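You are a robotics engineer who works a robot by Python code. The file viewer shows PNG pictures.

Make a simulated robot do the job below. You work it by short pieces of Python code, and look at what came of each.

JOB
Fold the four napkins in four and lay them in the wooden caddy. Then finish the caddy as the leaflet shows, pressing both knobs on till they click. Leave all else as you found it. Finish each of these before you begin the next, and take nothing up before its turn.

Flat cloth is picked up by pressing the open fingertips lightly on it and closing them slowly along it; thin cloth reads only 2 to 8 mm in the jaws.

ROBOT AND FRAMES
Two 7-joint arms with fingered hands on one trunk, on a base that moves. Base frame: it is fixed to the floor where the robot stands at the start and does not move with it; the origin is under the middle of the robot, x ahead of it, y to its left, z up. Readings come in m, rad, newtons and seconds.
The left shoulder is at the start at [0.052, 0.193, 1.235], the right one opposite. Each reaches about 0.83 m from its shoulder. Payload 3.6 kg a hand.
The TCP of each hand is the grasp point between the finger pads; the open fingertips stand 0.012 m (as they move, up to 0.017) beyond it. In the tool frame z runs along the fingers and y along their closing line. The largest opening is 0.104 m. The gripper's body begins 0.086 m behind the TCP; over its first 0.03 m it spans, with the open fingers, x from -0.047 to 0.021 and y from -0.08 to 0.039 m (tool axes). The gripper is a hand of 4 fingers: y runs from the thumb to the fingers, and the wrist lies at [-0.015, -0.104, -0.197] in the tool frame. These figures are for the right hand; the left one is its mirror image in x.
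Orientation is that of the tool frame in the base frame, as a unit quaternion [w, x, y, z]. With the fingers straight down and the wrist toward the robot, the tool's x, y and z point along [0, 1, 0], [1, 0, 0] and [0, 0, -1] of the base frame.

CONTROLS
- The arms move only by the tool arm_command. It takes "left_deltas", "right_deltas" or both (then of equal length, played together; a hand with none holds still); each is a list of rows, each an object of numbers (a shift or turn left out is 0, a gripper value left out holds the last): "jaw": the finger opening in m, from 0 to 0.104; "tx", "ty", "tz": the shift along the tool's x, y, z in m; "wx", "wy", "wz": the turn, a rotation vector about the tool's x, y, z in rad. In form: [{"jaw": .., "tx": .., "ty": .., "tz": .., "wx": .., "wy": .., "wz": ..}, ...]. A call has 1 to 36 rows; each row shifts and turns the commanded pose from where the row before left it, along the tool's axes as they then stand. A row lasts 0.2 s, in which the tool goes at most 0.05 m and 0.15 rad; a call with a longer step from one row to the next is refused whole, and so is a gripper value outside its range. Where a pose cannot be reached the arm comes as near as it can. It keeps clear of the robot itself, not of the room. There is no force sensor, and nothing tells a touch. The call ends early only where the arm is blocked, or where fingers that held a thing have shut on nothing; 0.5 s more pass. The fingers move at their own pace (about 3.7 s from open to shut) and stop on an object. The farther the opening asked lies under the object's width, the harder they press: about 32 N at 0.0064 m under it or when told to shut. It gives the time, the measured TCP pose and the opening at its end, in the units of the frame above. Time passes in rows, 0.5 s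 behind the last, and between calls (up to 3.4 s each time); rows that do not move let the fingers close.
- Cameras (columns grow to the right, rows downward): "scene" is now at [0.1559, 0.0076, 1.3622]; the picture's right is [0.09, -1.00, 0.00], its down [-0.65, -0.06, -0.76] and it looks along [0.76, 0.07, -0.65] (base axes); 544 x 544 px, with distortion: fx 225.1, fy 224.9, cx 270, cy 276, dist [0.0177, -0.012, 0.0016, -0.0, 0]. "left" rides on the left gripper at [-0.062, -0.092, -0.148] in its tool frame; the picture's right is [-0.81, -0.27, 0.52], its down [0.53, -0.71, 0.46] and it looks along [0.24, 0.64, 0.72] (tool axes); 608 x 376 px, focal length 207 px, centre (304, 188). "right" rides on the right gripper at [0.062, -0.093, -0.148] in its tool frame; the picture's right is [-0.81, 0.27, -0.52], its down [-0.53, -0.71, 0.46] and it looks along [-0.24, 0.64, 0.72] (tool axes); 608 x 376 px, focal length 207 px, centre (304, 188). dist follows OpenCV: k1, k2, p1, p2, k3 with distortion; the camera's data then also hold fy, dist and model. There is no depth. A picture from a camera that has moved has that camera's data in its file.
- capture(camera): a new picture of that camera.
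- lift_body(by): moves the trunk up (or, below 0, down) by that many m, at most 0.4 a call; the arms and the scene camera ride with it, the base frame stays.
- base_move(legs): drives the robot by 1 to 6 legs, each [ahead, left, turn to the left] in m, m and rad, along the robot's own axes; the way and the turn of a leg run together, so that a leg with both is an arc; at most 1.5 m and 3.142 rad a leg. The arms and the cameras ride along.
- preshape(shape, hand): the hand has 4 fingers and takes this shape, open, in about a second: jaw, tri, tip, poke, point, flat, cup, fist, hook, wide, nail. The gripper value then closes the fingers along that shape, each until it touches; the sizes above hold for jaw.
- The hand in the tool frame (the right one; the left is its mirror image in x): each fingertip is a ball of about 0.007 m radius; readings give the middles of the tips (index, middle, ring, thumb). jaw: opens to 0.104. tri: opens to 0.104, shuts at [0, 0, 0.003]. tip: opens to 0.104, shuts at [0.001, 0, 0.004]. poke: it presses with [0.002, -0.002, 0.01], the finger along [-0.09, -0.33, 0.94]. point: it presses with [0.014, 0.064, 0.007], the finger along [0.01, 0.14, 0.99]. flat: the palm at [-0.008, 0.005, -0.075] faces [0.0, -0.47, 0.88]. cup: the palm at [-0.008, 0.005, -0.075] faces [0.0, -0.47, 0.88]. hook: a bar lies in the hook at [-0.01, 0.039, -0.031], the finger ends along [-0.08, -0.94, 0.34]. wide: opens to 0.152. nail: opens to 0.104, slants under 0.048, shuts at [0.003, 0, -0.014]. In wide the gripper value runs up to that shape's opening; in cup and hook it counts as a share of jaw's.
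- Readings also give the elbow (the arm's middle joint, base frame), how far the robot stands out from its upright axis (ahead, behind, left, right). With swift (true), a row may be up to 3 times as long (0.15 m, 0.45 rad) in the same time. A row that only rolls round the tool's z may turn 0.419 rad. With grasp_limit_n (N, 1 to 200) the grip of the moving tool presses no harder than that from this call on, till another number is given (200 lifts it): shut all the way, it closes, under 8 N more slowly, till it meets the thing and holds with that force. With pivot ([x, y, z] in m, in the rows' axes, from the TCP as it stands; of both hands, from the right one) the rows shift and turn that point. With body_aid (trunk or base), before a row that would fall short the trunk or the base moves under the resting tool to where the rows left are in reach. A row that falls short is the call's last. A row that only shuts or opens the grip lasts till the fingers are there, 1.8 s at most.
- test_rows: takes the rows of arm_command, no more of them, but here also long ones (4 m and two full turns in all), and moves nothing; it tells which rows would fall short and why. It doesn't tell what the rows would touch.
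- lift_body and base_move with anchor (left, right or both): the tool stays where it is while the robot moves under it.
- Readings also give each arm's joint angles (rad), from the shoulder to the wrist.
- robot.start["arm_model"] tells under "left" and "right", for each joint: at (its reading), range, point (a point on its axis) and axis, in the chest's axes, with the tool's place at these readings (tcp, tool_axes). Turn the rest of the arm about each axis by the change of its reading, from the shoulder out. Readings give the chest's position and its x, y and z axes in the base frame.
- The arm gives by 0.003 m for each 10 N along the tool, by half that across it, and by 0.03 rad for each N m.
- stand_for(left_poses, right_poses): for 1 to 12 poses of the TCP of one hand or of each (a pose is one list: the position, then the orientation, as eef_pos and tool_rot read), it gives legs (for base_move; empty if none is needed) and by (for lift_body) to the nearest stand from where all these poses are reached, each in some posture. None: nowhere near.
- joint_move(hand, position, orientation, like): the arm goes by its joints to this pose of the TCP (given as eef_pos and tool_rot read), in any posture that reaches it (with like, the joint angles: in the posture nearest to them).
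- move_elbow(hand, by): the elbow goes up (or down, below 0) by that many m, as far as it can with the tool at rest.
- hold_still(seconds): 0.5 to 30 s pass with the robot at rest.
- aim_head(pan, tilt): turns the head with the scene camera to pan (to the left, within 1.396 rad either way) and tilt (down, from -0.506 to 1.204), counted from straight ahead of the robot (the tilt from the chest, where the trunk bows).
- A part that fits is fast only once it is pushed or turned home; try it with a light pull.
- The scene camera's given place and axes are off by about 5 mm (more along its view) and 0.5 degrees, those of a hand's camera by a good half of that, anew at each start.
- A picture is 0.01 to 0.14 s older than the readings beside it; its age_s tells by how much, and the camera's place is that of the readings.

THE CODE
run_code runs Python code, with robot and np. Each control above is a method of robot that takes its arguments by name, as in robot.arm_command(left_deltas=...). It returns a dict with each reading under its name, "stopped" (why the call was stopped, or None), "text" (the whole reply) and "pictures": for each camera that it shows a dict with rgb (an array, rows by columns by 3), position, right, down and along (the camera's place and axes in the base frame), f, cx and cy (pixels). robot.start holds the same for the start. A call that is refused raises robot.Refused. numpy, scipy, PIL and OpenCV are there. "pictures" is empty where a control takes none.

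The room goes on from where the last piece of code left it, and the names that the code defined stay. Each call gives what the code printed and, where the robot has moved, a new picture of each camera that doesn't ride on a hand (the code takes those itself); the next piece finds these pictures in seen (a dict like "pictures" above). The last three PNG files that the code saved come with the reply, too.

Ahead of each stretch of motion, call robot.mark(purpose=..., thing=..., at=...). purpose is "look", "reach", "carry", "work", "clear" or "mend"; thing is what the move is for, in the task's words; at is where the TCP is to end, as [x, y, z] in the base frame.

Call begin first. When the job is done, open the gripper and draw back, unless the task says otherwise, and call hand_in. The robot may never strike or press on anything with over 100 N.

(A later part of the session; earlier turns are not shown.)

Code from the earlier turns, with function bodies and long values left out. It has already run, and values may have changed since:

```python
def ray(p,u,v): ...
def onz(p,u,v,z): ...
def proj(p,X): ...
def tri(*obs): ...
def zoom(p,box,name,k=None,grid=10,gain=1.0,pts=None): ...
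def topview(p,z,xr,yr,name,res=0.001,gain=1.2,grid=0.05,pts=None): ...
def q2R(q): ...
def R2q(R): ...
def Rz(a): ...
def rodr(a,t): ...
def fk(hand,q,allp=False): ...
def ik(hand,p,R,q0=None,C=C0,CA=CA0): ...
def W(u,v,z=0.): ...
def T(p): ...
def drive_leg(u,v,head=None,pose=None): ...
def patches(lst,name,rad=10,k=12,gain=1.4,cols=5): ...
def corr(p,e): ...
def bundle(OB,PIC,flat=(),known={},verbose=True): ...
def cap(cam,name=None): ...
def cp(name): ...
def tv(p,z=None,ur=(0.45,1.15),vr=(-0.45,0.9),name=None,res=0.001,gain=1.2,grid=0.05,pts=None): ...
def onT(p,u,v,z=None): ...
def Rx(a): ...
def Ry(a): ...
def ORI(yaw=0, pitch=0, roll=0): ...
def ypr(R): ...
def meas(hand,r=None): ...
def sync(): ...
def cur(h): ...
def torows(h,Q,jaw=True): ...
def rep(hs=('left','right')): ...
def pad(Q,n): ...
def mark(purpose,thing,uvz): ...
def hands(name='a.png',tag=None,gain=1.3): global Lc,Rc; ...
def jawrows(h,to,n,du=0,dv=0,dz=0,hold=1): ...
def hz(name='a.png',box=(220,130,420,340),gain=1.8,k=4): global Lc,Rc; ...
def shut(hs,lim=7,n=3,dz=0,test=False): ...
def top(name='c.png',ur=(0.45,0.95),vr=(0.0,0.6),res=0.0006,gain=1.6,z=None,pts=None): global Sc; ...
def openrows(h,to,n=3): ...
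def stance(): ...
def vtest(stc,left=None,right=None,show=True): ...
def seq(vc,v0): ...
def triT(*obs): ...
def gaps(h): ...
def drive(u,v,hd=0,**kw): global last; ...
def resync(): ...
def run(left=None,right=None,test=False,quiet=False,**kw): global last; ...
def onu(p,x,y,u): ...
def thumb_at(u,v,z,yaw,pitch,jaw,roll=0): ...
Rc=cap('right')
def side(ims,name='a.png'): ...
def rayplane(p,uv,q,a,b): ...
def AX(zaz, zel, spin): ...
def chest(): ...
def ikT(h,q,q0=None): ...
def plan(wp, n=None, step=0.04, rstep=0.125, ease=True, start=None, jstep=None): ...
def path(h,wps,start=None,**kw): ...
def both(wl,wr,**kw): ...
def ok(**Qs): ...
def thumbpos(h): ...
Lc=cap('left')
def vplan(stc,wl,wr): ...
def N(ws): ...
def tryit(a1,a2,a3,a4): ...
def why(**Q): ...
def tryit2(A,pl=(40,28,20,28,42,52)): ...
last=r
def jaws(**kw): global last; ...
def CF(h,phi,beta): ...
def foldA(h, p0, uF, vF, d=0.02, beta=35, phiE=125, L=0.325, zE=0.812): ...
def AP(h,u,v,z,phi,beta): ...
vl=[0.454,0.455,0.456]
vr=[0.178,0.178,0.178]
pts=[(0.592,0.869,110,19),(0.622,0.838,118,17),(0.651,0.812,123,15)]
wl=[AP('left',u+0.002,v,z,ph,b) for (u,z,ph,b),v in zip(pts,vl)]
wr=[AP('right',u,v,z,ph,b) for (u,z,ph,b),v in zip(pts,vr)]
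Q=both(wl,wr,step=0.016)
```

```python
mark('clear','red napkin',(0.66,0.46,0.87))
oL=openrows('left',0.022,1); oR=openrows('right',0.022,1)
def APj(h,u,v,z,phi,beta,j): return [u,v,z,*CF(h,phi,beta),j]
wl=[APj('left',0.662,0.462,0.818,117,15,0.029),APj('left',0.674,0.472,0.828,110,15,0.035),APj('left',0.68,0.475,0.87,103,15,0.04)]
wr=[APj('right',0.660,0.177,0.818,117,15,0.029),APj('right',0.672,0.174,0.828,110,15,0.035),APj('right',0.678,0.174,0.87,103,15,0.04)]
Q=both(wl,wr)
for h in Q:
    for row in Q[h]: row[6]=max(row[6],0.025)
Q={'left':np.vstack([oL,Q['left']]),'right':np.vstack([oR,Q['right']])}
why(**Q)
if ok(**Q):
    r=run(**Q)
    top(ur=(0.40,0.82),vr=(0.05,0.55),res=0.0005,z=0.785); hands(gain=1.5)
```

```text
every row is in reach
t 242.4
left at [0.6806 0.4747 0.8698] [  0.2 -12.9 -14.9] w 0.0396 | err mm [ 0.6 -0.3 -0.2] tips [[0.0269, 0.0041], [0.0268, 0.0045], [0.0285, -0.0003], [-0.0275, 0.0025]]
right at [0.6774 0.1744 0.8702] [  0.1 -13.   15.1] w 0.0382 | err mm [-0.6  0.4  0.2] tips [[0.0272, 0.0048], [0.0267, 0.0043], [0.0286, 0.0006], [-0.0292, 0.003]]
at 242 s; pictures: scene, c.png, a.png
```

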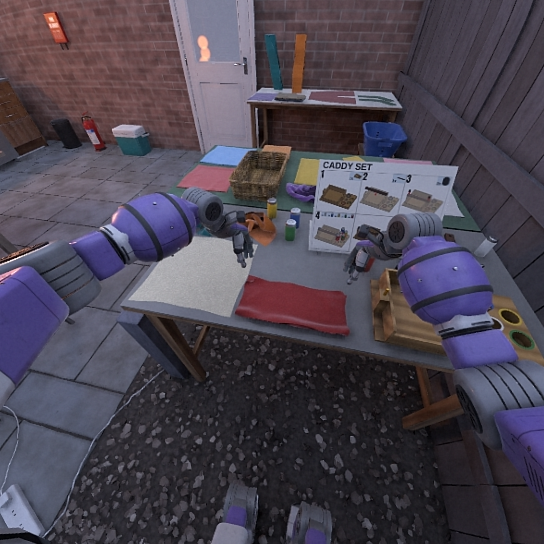

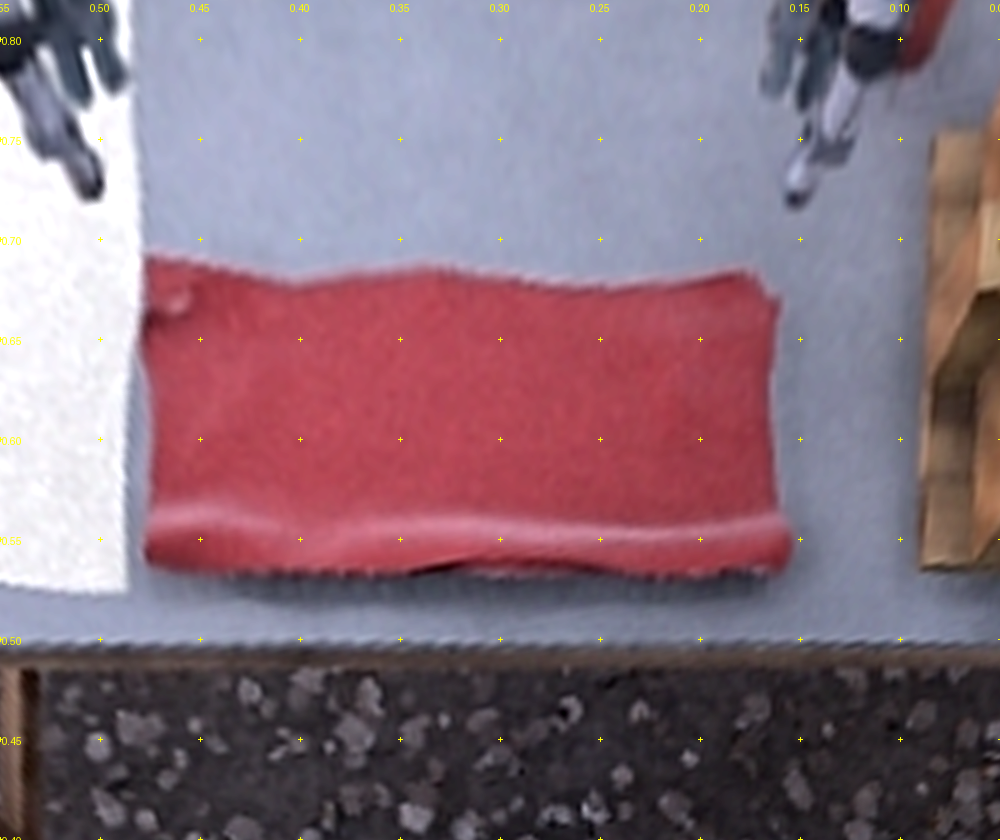

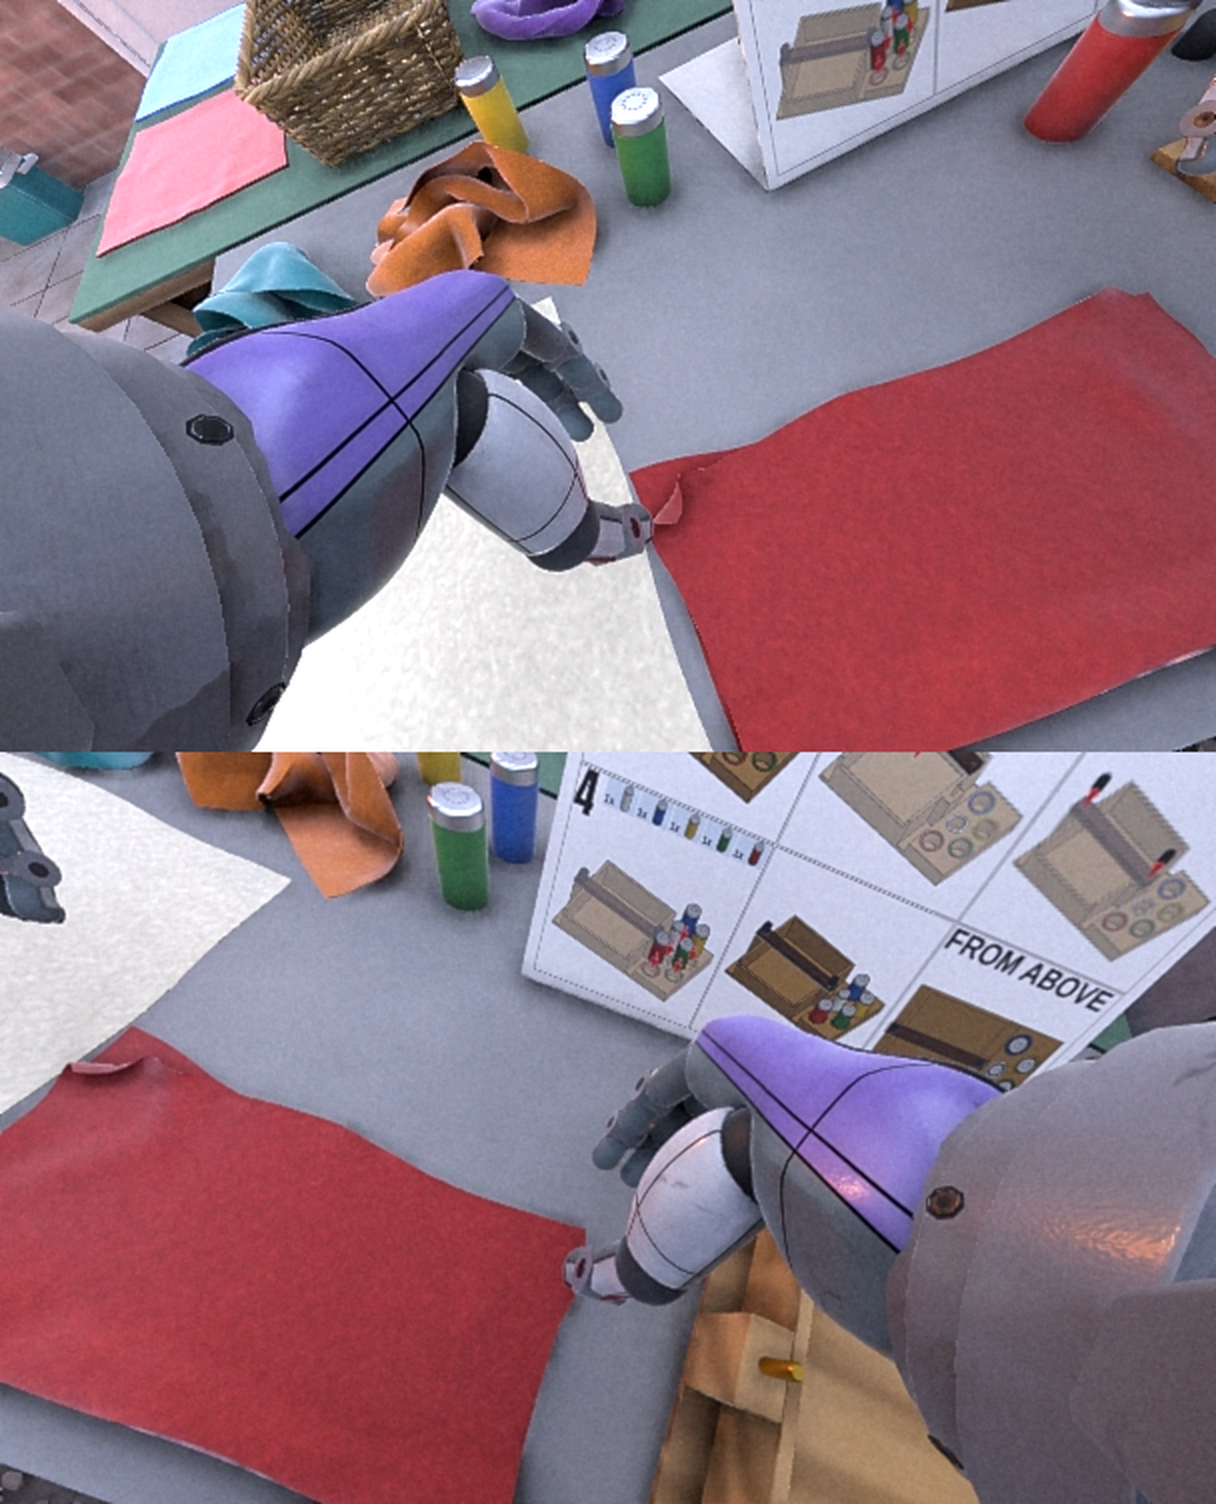

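```python
def rotpath(c0,c1,offL,offR,yL,yR,z,ang=-90,n=18,t0=0,t1=1):
    wl=[];wr=[]
    for t in np.linspace(t0,t1,n+1):
        th=np.radians(ang*t); Rm=np.array([[np.cos(th),-np.sin(th)],[np.sin(th),np.cos(th)]])
        c=np.array([c0[0]+(c1[0]-c0[0])*t, c0[1]+(c1[1]-c0[1])*(1-(1-t)**2)])
        a=c+Rm@np.array(offL); b=c+Rm@np.array(offR)
        wl.append([a[0],a[1],z,yL+ang*t,0,0]); wr.append([b[0],b[1],z,yR+ang*t,0,0])
    return wl,wr
for stc in [(0.12,0.30,0),(0.16,0.32,0),(0.16,0.38,-15)]:
  for yL,yR in [(20,50),(35,60)]:
    wl,wr=rotpath((0.604,0.318),(0.63,0.28),(0.008,0.105),(0.008,-0.092),yL,yR,0.7925,n=6)
    print(stc,yL,yR); _=vplan(stc,wl,wr)
```

```text
(0.12, 0.3, 0) 20 50
every row is in reach
(0.12, 0.3, 0) 35 60
every row is in reach
(0.16, 0.32, 0) 20 50
every row is in reach
(0.16, 0.32, 0) 35 60
every row is in reach
(0.16, 0.38, -15) 20 50
every row is in reach
(0.16, 0.38, -15) 35 60
every row is in reach
at 242 s; pictures: scene
```

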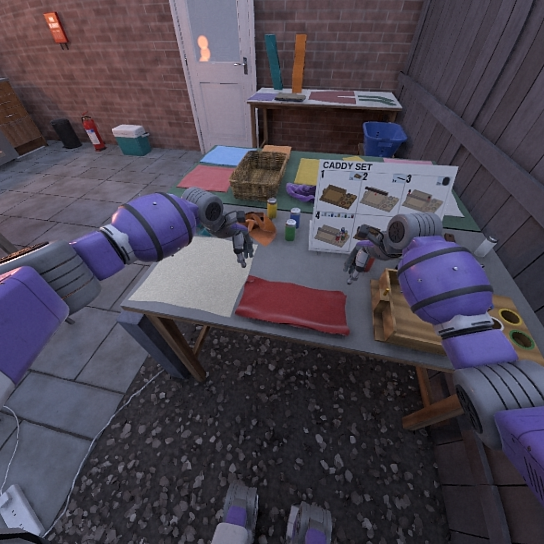

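```python
for yL,yR in [(20,50),(35,50),(45,45)]:
    wl,wr=rotpath((0.604,0.318),(0.63,0.28),(0.008,0.105),(0.008,-0.092),yL,yR,0.7925,n=18)
    pl=[[*wl[0][:2],0.82,*wl[0][3:],0.06]]+[w+[0.06] for w in wl]
    pr=[[*wr[0][:2],0.82,*wr[0][3:],0.06]]+[w+[0.06] for w in wr]
    Q=both(pl,pr); print(yL,yR,len(Q['left'])); why(**Q)
```

```text
20 50 25
left hand would fall short: row 21, 22, 23, 24 (row 21: the arm is stretched; short by 0.011 m and 0.087 rad; the last pose is in reach with the trunk moved by -0.1 m; with body_aid the robot looks for a place from which the rows are in reach)
35 50 25
left hand would fall short: row 22, 23, 24 (row 22: the arm is stretched; short by 0.007 m and 0.052 rad; the last pose is in reach with the trunk moved by -0.15 m; with body_aid the robot looks for a place from which the rows are in reach)
45 45 25
left hand would fall short: row 23, 24 (row 23: the arm is stretched; short by 0.004 m and 0.035 rad; the last pose is in reach with the trunk moved by -0.1 m; with body_aid the robot looks for a place from which the rows are in reach)
at 242 s; pictures: scene
```

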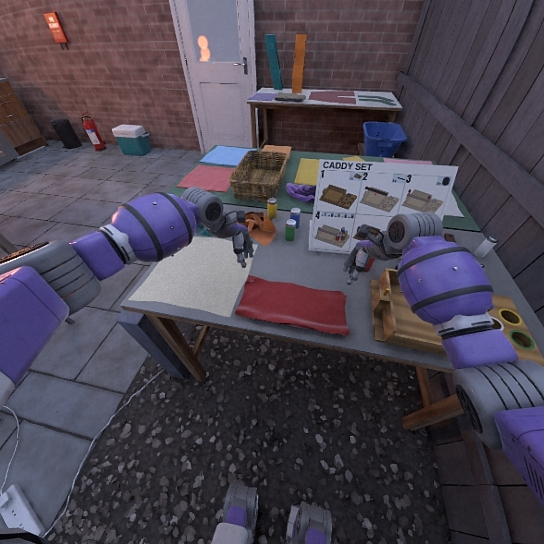

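```python
mark('reach','red napkin',(0.612,0.423,0.7925))
r=drive(0.118,0.285,0)
wl,wr=rotpath((0.604,0.318),(0.63,0.28),(0.008,0.105),(0.008,-0.092),25,48,0.7925,n=18)
pl=[[*wl[0][:2],0.82,*wl[0][3:],0.06],[*wl[0][:2],0.80,*wl[0][3:],0.06]]+[w+[0.06] for w in wl]
pr=[[*wr[0][:2],0.82,*wr[0][3:],0.06],[*wr[0][:2],0.80,*wr[0][3:],0.06]]+[w+[0.06] for w in wr]
Q=both(pl,pr); why(**Q)
if ok(**Q):
    r=run(**both(pl[:3],pr[:3]))
    mark('work','red napkin',wl[-1][:3])
    r=run(**both(pl[3:7],pr[3:7]))
    top(ur=(0.40,0.85),vr=(0.05,0.55),res=0.0005,z=0.785); hands(gain=1.4)
```

```text
stopped None stance [0.115 0.283 0.172] t 243.8
every row is in reach
t 246.3
left at [0.613  0.4227 0.7931] [24.9  0.2 -0.2] w 0.0587 | err mm [ 1.  -0.3  0.6] tips [[0.037, 0.0046], [0.0366, 0.0046], [0.0362, 0.0002], [-0.0383, 0.0036]]
right at [0.6124 0.2258 0.7927] [48.1  0.1 -0.1] w 0.0598 | err mm [ 0.4 -0.2  0.2] tips [[0.0371, 0.0042], [0.0371, 0.0036], [0.037, 0.0007], [-0.038, 0.0022]]
t 247.6
left at [0.6537 0.3986 0.7934] [ 5.3  0.3 -0. ] w 0.0594 | err mm [ 0.5 -0.3  0.9] tips [[0.037, 0.0046], [0.0366, 0.0046], [0.0362, 0.0002], [-0.0383, 0.0036]]
right at [0.5868 0.214  0.7926] [28.2  0.   0.3] w 0.0601 | err mm [0.9 0.2 0.1] tips [[0.0371, 0.0042], [0.0379, 0.0042], [0.037, 0.0007], [-0.038, 0.0022]]
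at 248 s; pictures: scene, c.png, a.png
```

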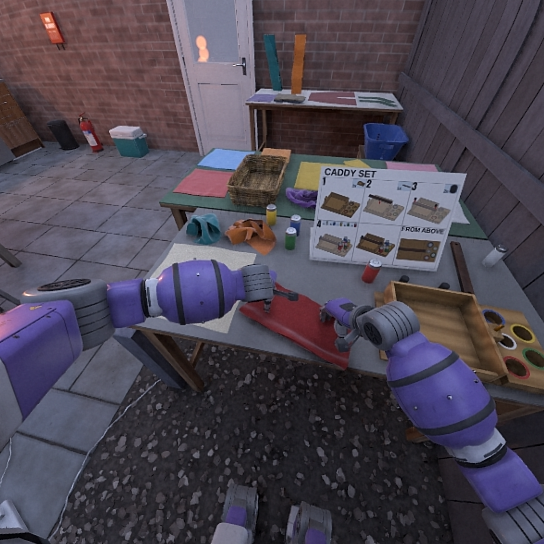

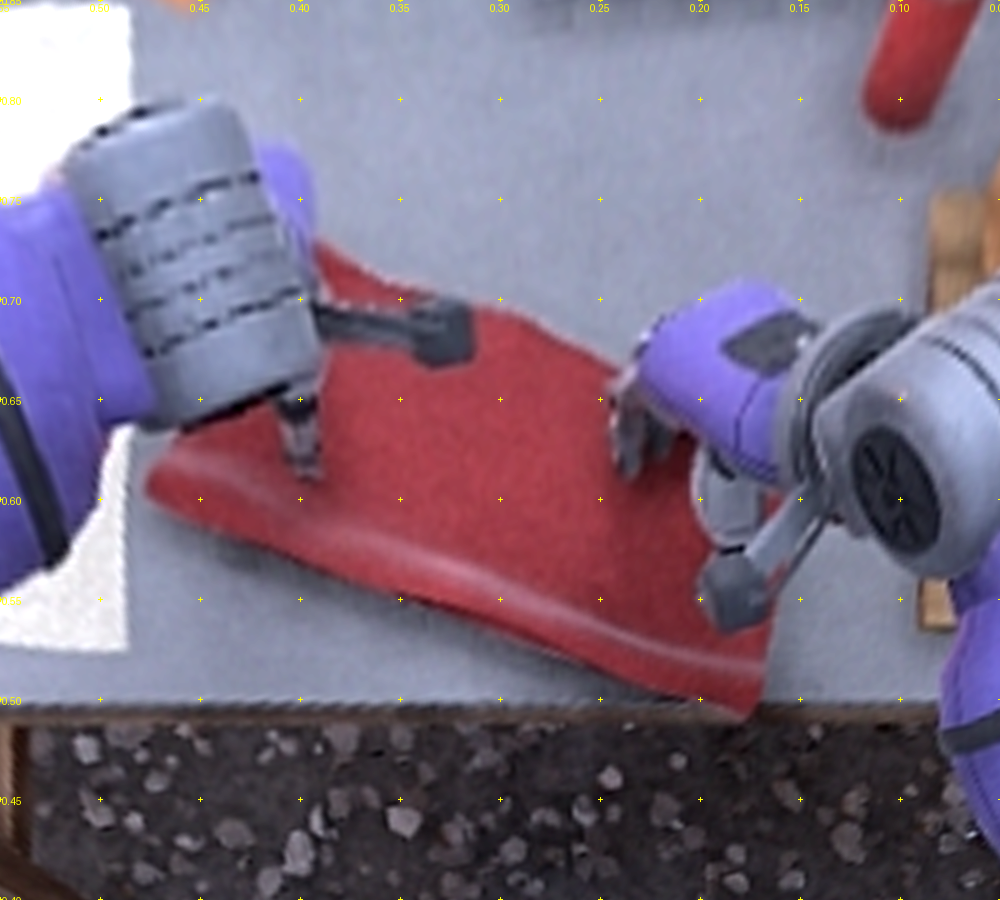

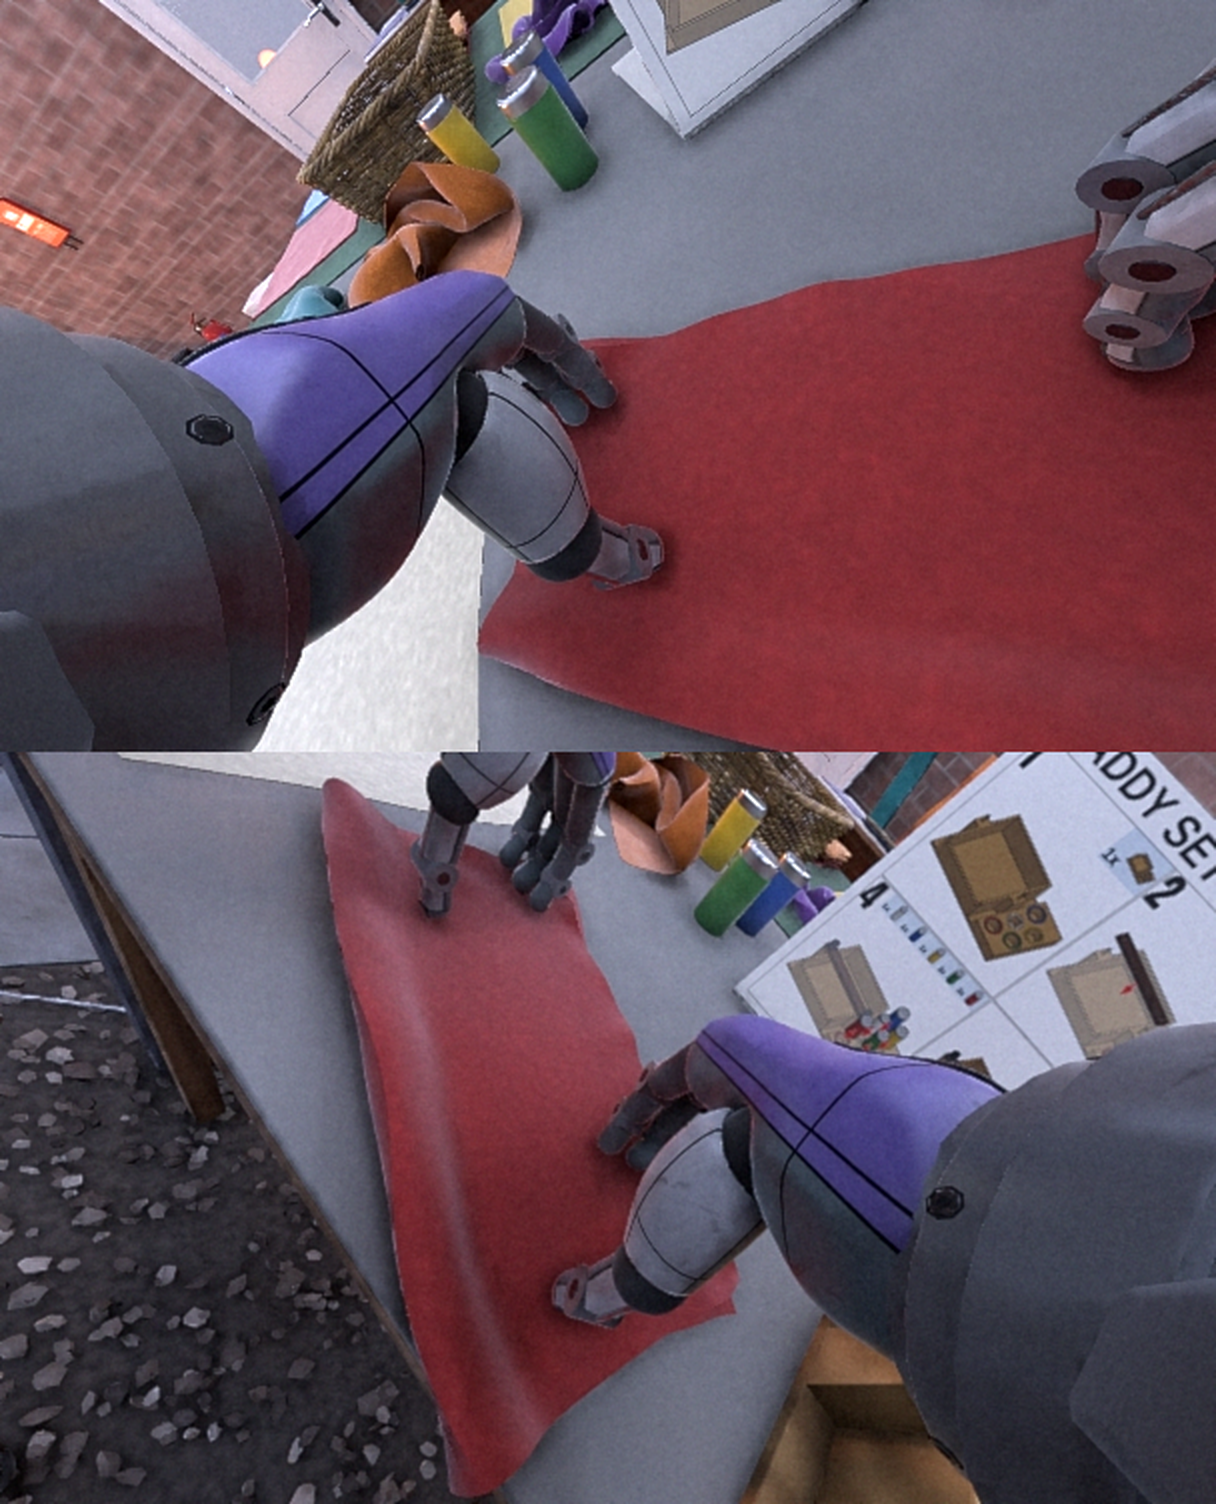

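```python
r=run(**both(pl[7:],pr[7:]))
top(ur=(0.40,0.85),vr=(0.05,0.55),res=0.0005,z=0.785); hands(gain=1.4)
```

```text
t 250.6
left at [0.7358 0.2718 0.7929] [-64.7   0.3  -0.1] w 0.0598 | err mm [ 0.8 -0.2  0.4] tips [[0.0376, 0.0045], [0.0368, 0.005], [0.0362, 0.0002], [-0.0383, 0.0036]]
right at [0.5383 0.2714 0.7927] [-42.    0.3  -0.2] w 0.0601 | err mm [ 0.3 -0.6  0.2] tips [[0.0371, 0.0042], [0.0378, 0.0035], [0.037, 0.0007], [-0.038, 0.0022]]
at 251 s; pictures: scene, c.png, a.png
```

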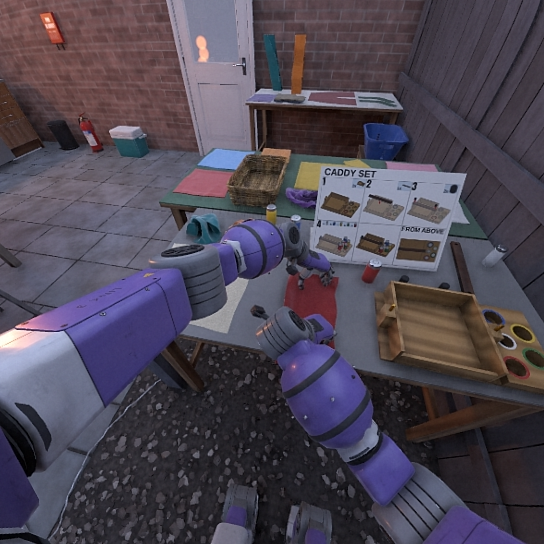

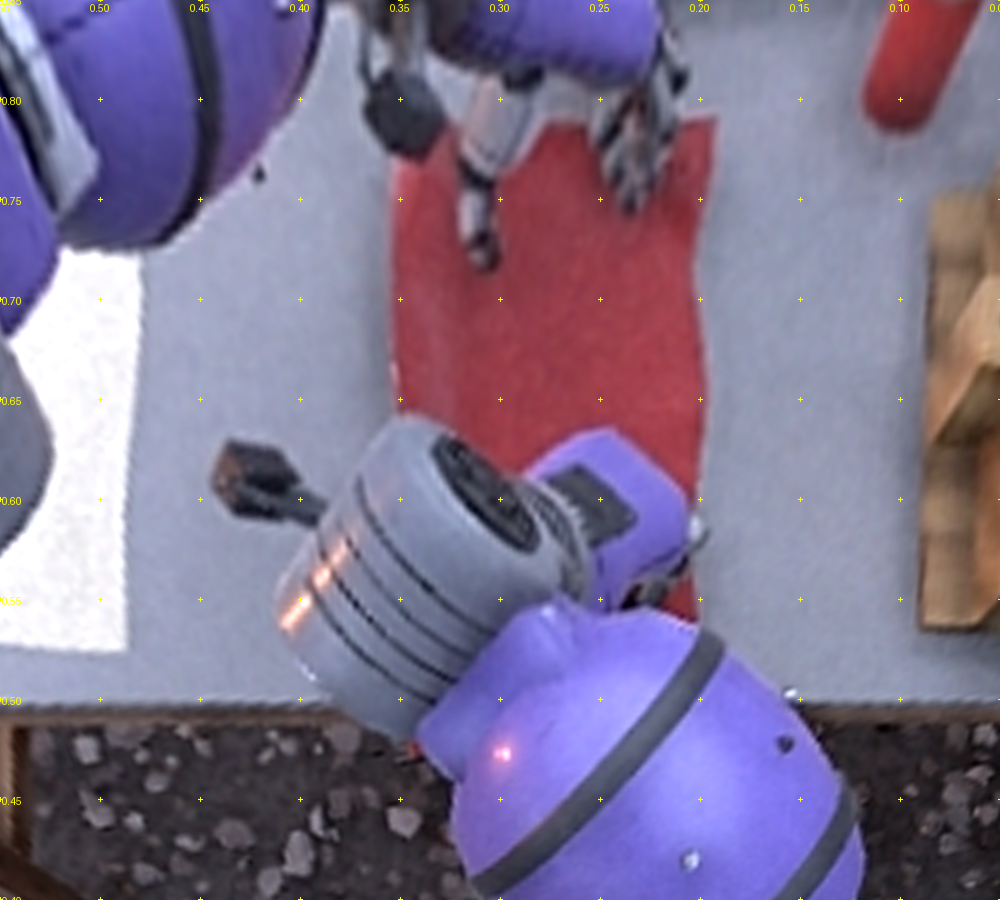

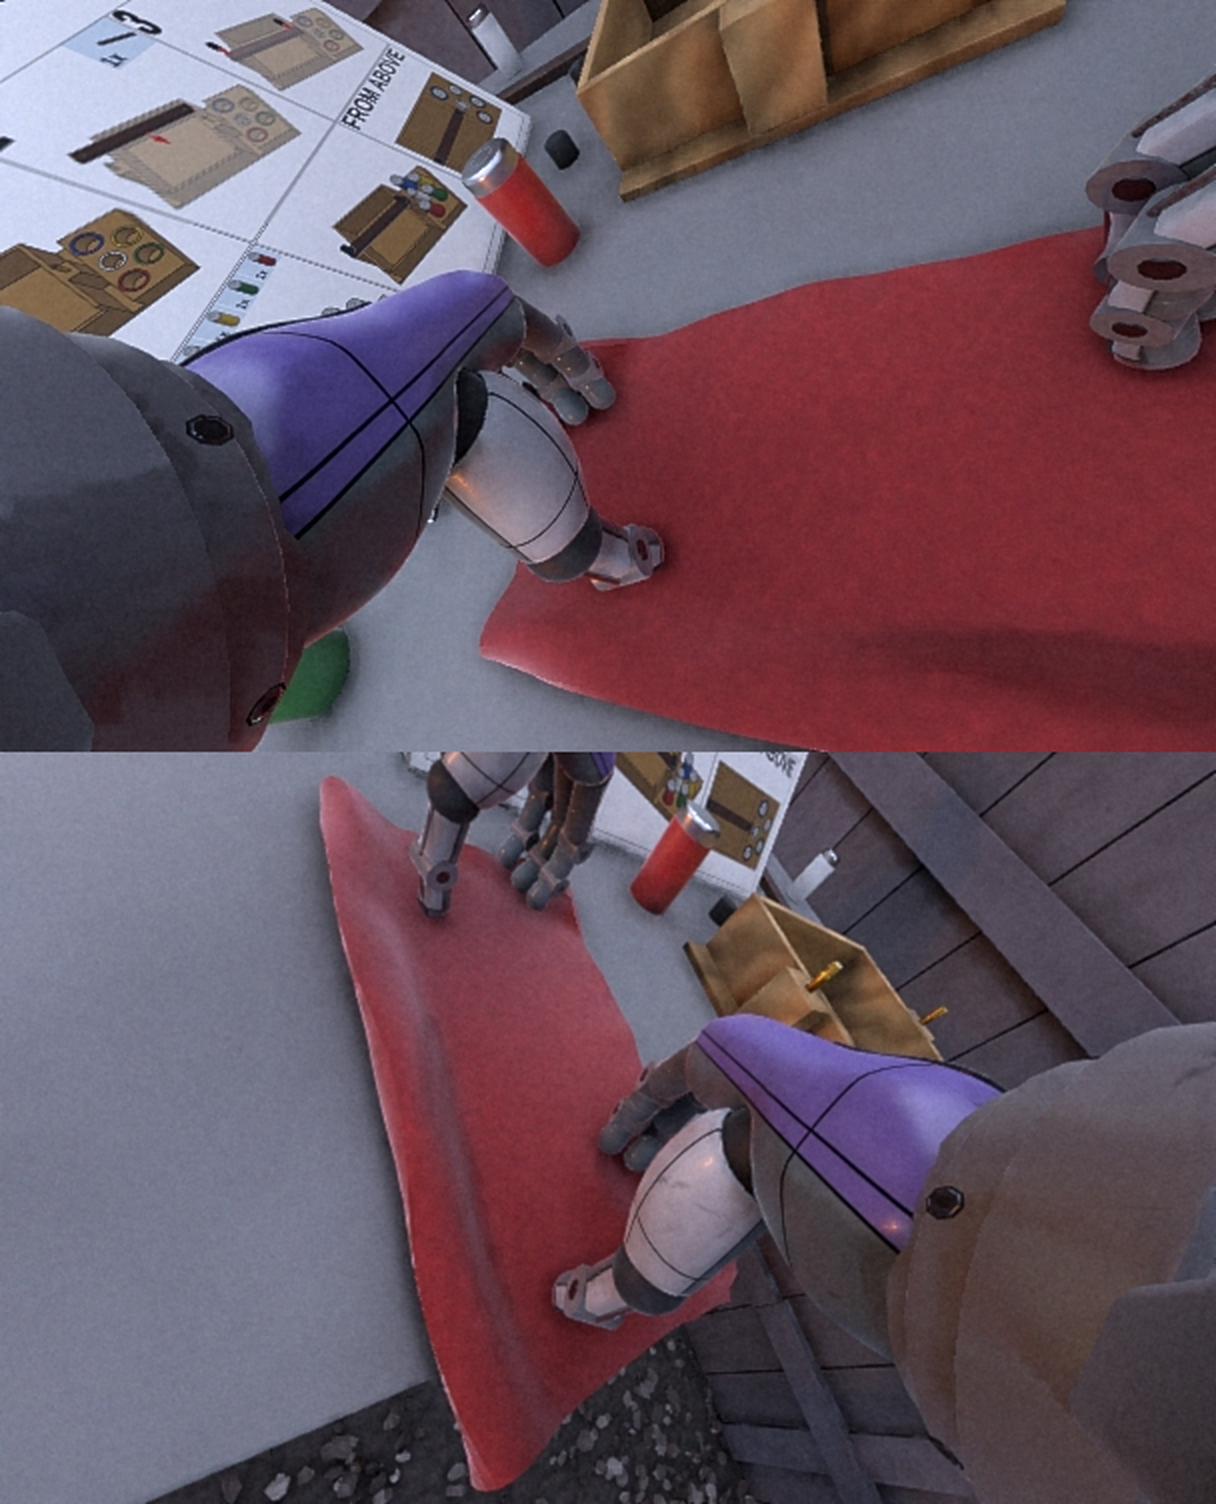

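```python
def edge_in(h,v,yaw,zt=0.742):
    return [thumb_at(0.455,v,zt,yaw,62,0.06),thumb_at(0.489,v,zt,yaw,62,0.06)]
for yw in (25,32,40):
    wl=[[0.73,0.28,0.83,-62,3,0,0.06],[0.62,0.37,0.88,-48,25,0,0.06],[0.47,0.37,0.85,-yw,50,0,0.06]]+edge_in('left',0.332,-yw)
    wr=[[0.535,0.27,0.83,-38,3,0,0.06],[0.50,0.21,0.87,0,28,0,0.06],[0.45,0.19,0.83,yw,52,0,0.06]]+edge_in('right',0.217,yw)
    Q=both(wl,wr); print(yw,len(Q['left'])); why(**Q)
```

```text
25 19
every row is in reach
32 20
every row is in reach
40 21
every row is in reach
at 251 s; pictures: scene
```

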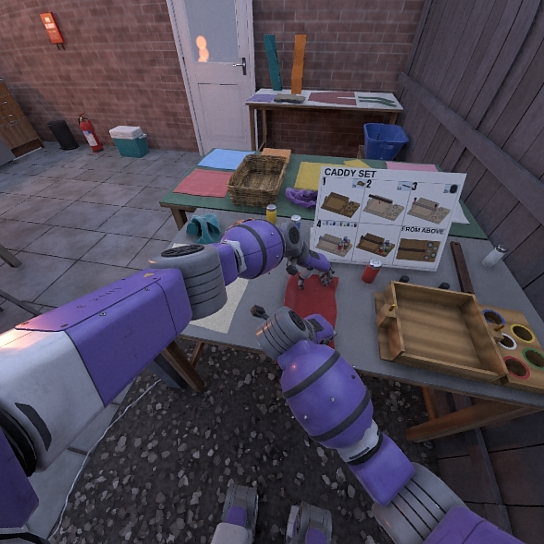

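```python
yw=28
wl=[[0.73,0.28,0.83,-62,3,0,0.06],[0.62,0.37,0.88,-48,25,0,0.06],[0.46,0.37,0.85,-yw,50,0,0.06],thumb_at(0.44,0.338,0.745,-yw,62,0.06)]
wr=[[0.535,0.27,0.83,-38,3,0,0.06],[0.50,0.21,0.87,0,28,0,0.06],[0.445,0.19,0.84,yw,52,0,0.06],thumb_at(0.44,0.211,0.745,yw,62,0.06)]
mark('reach','red napkin',(0.49,0.33,0.79))
r=run(**both(wl,wr))
top(ur=(0.42,0.85),vr=(-0.35,0.42),res=0.0006,z=0.785); hands(gain=1.6)
```

```text
t 254.8
left at [0.4533 0.33   0.7799] [-27.4  61.9  -0.4] w 0.0594 | err mm [ 0.2 -1.   0.6] tips [[0.0358, 0.0039], [0.0376, 0.0043], [0.0362, 0.0002], [-0.0383, 0.0036]]
right at [0.454  0.2186 0.7791] [28.4 62.  -0.3] w 0.0601 | err mm [ 0.8  0.6 -0.2] tips [[0.0371, 0.0042], [0.0371, 0.0042], [0.037, 0.0007], [-0.038, 0.0022]]
at 255 s; pictures: scene, c.png, a.png
```

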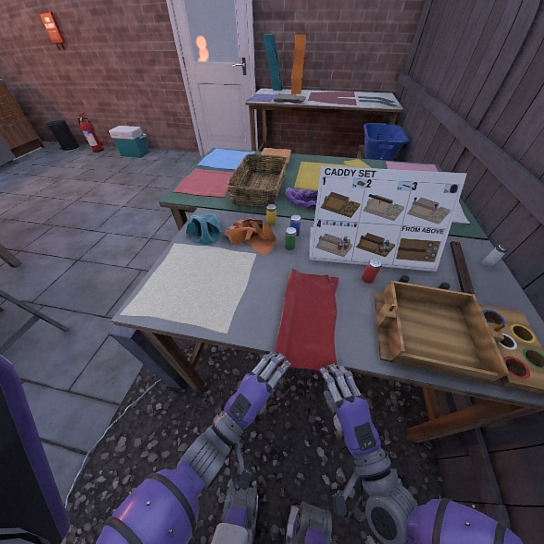

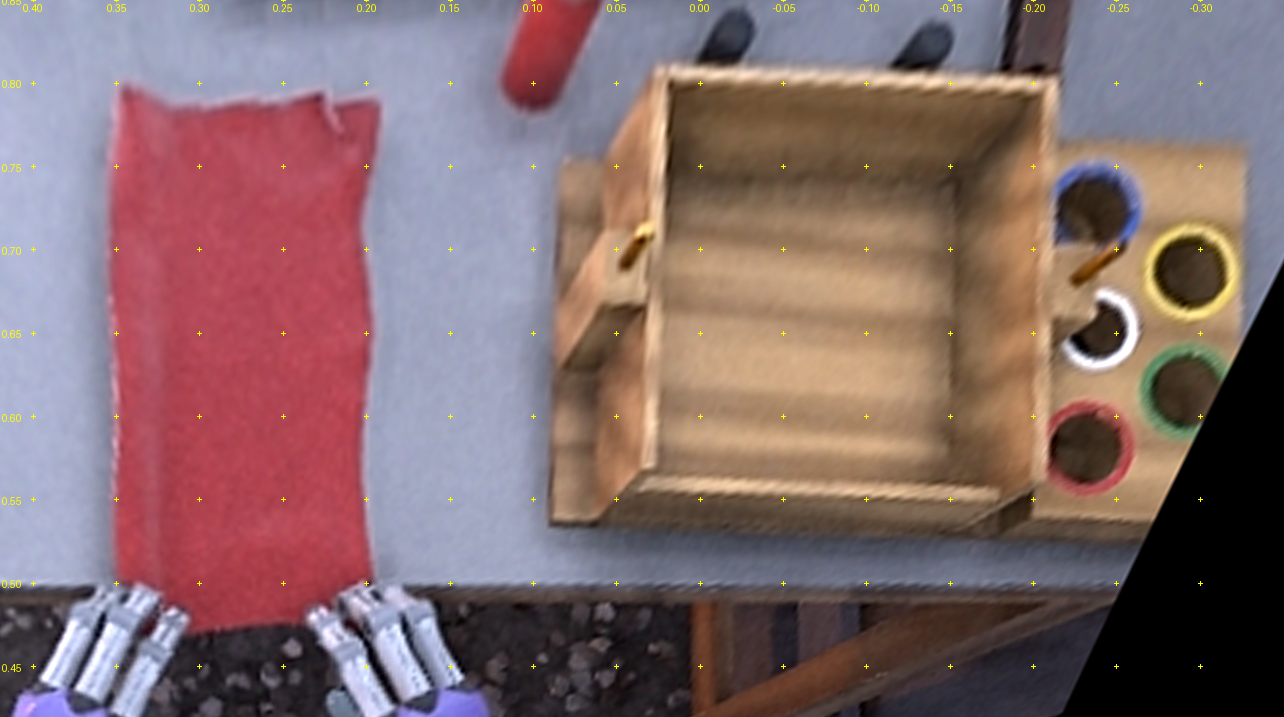

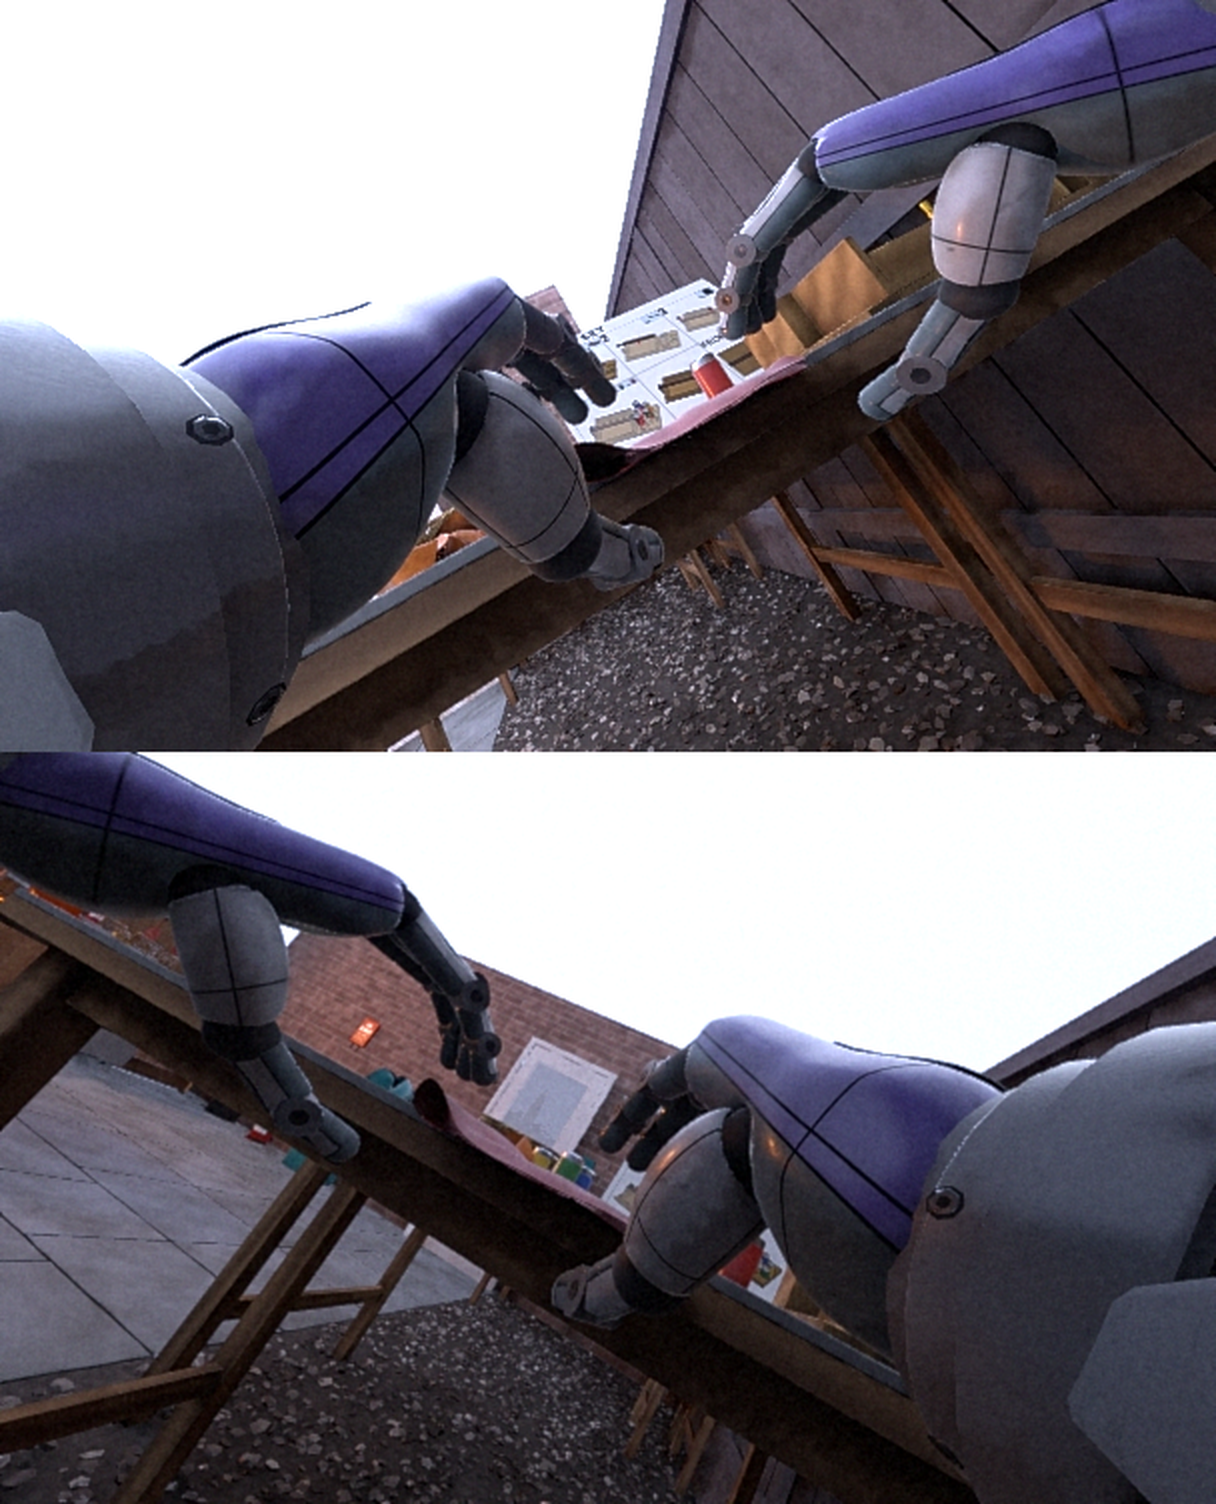

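```python
wl=[thumb_at(0.486,0.329,0.752,-yw,62,0.056),thumb_at(0.488,0.328,0.765,-yw,61,0.046),thumb_at(0.488,0.328,0.774,-yw,60,0.036)]
wr=[thumb_at(0.486,0.217,0.750,yw,62,0.056),thumb_at(0.488,0.218,0.763,yw,61,0.046),thumb_at(0.488,0.218,0.773,yw,60,0.036)]
Q=both(wl,wr,step=0.025); print(np.round(wl[-1],3),np.round(wr[-1],3))
r=run(**Q)
hands(gain=1.9)
print(last['trunk travel left (down, up)'],T(np.array(last['right_elbow'])),last['stands out'])
```

```text
[ 4.97e-01  3.23e-01  7.97e-01 -2.80e+01  6.00e+01  0.00e+00  3.60e-02] [4.97e-01 2.23e-01 7.96e-01 2.80e+01 6.00e+01 0.00e+00 3.60e-02]
t 255.9
left at [0.4978 0.3228 0.7983] [-27.7  60.1  -0.2] w 0.0464 | err mm [ 0.9 -0.5  0.9] tips [[0.0301, 0.0041], [0.0309, 0.0045], [0.0287, 0.0001], [-0.0305, 0.0026]]
right at [0.4978 0.2228 0.7963] [28.  59.9 -0.2] w 0.045 | err mm [ 0.9  0.  -0.1] tips [[0.029, 0.0046], [0.0289, 0.004], [0.0289, -0.0005], [-0.0296, 0.0035]]
[-0.461, 0.076] [ 0.20203642 -0.09698601  0.984     ] [0.42, 0.26, 0.31, 0.46]
at 257 s; pictures: scene, a.png
```

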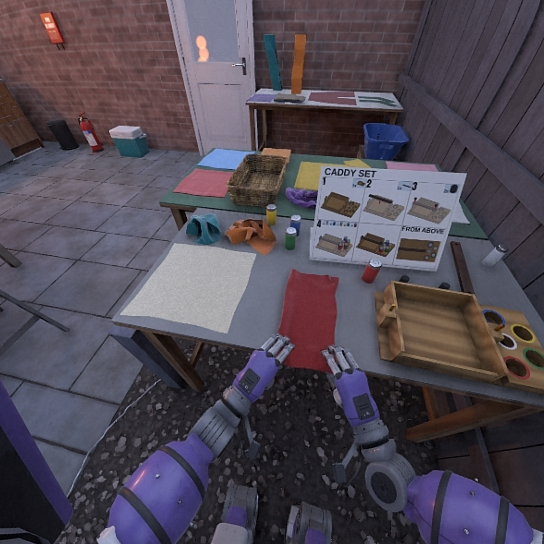

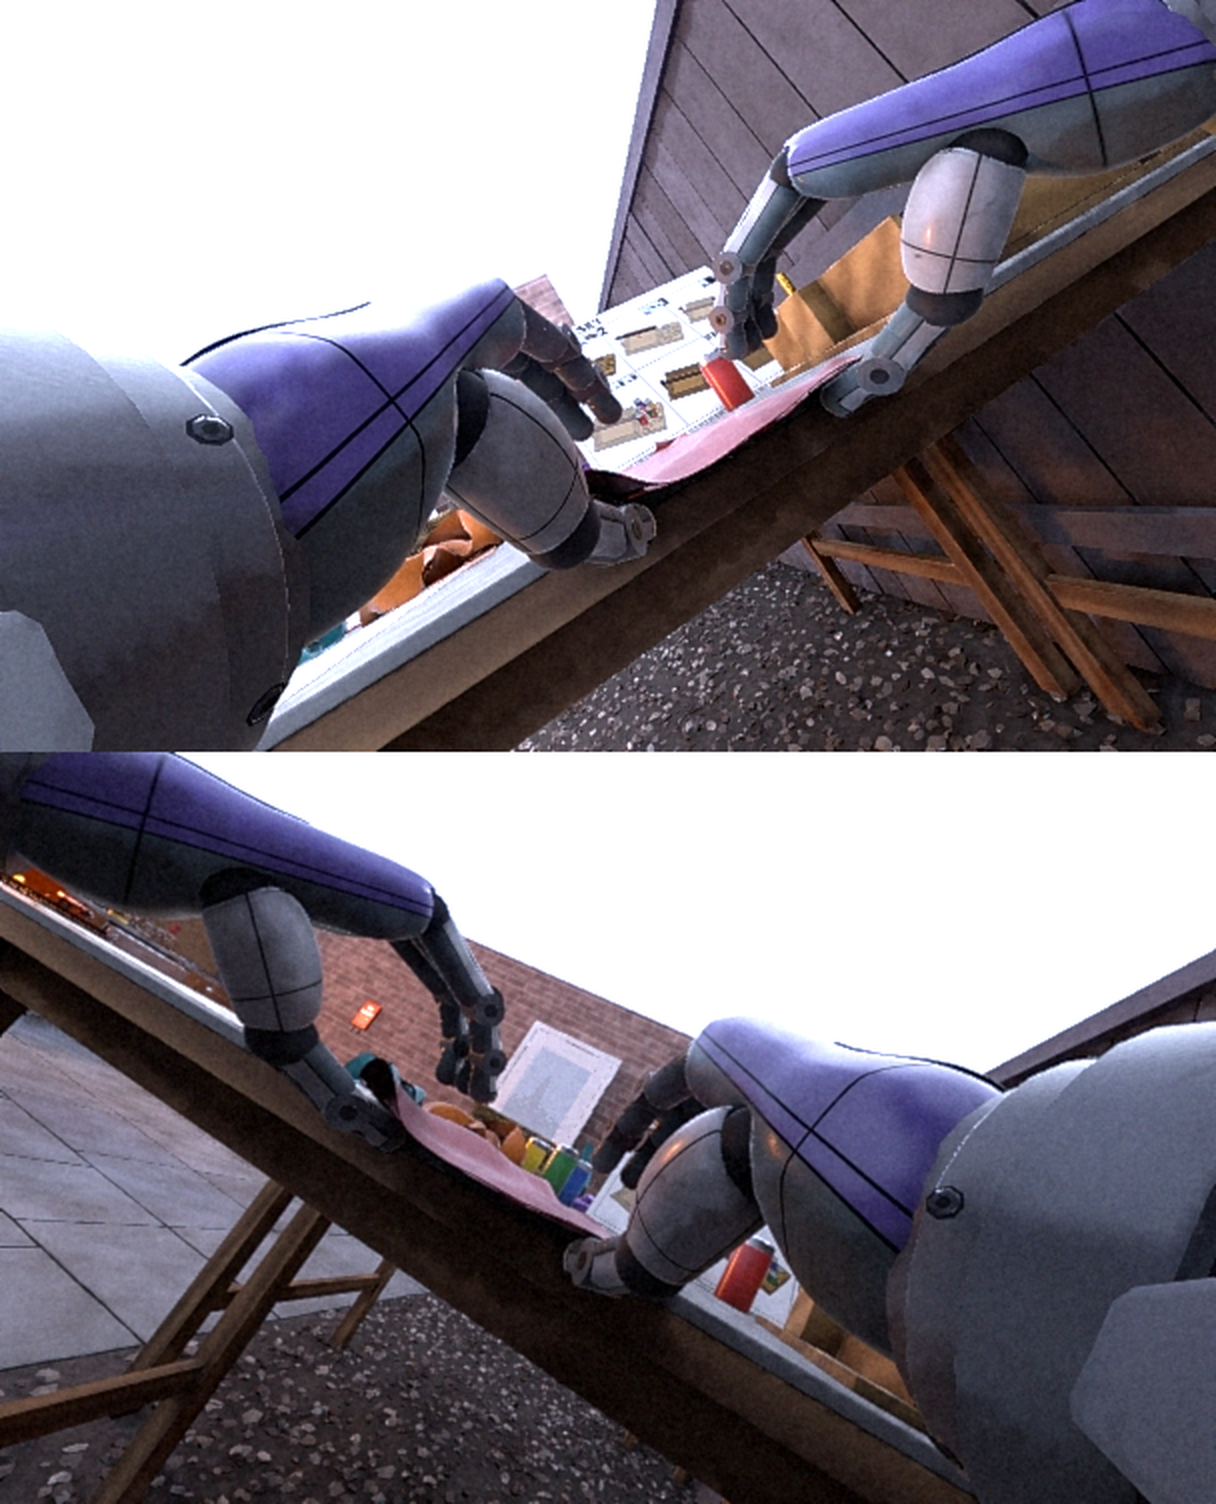

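```python
r=shut(['left','right'],7,3)
print(gaps('left'),gaps('right'))
hands(gain=1.9)
def pair(u,vc,z,pitch,toe,half=0.051):
    return [u,vc+half,z,-toe,pitch,0],[u,vc-half,z,toe,pitch,0]
def pairs(L,half=0.051):
    P=[pair(*a,half=half) for a in L]
    return [p[0] for p in P],[p[1] for p in P]
for L in [[(0.49,0.273,0.87,45,28),(0.52,0.273,0.96,30,30),(0.54,0.273,1.03,25,32)],
          [(0.49,0.273,0.87,45,28),(0.51,0.273,0.96,35,35),(0.51,0.273,1.04,30,40)],
          [(0.49,0.273,0.87,45,28),(0.52,0.273,0.96,35,35),(0.53,0.273,1.10,30,44)]]:
    wl,wr=pairs(L); why(**both(N(wl),N(wr)))
```

```text
t 259.6
left at [0.496  0.323  0.7979] [-27.5  60.   -0.3] w 0.0 | err mm [-0.9 -0.3  0.5] tips [[0.003, 0.0042], [0.0006, 0.0045], [0.0006, 0.0016], [-0.0121, 0.0049]]
right at [0.4952 0.2223 0.7956] [27.9 59.7 -0. ] w 0.0 | err mm [-1.7 -0.5 -0.8] tips [[0.0042, 0.0048], [0.0003, 0.0057], [-0.0006, -0.0001], [-0.01, 0.0054]]
[0.0151 0.0127 0.0127] [0.0142 0.0103 0.0094]
right hand would fall short: row 7, 8 (row 7: joint 4 at its end (1 is at the shoulder); short by 0.034 m and 0.035 rad; the last pose is in reach with the trunk moved by 0.05 m; with body_aid the robot looks for a place from which the rows are in reach)
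left hand would fall short: row 6, 7, 8 (row 6: joint 4 at its end (1 is at the shoulder); short by 0.009 m and 0.017 rad; the last pose is in reach with the trunk moved by 0.05 m; with body_aid the robot looks for a place from which the rows are in reach)
right hand would fall short: row 6, 7, 8 (row 6: joint 4 at its end (1 is at the shoulder); short by 0.01 m and 0.017 rad; the last pose is in reach with the trunk moved by 0.05 m; with body_aid the robot looks for a place from which the rows are in reach)
left hand would fall short: row 7, 8, 9, 10 (row 7: joint 4 at its end (1 is at the shoulder); short by 0.008 m and 0.017 rad; the last pose is in reach with the trunk moved by 0.05 m; with body_aid the robot looks for a place from which the rows are in reach)
right hand would fall short: row 7, 8, 9, 10 (row 7: joint 4 at its end (1 is at the shoulder); short by 0.009 m and 0.017 rad; the last pose is in reach with the trunk moved by 0.05 m; with body_aid the robot looks for a place from which the rows are in reach)
at 260 s; pictures: scene, a.png
```

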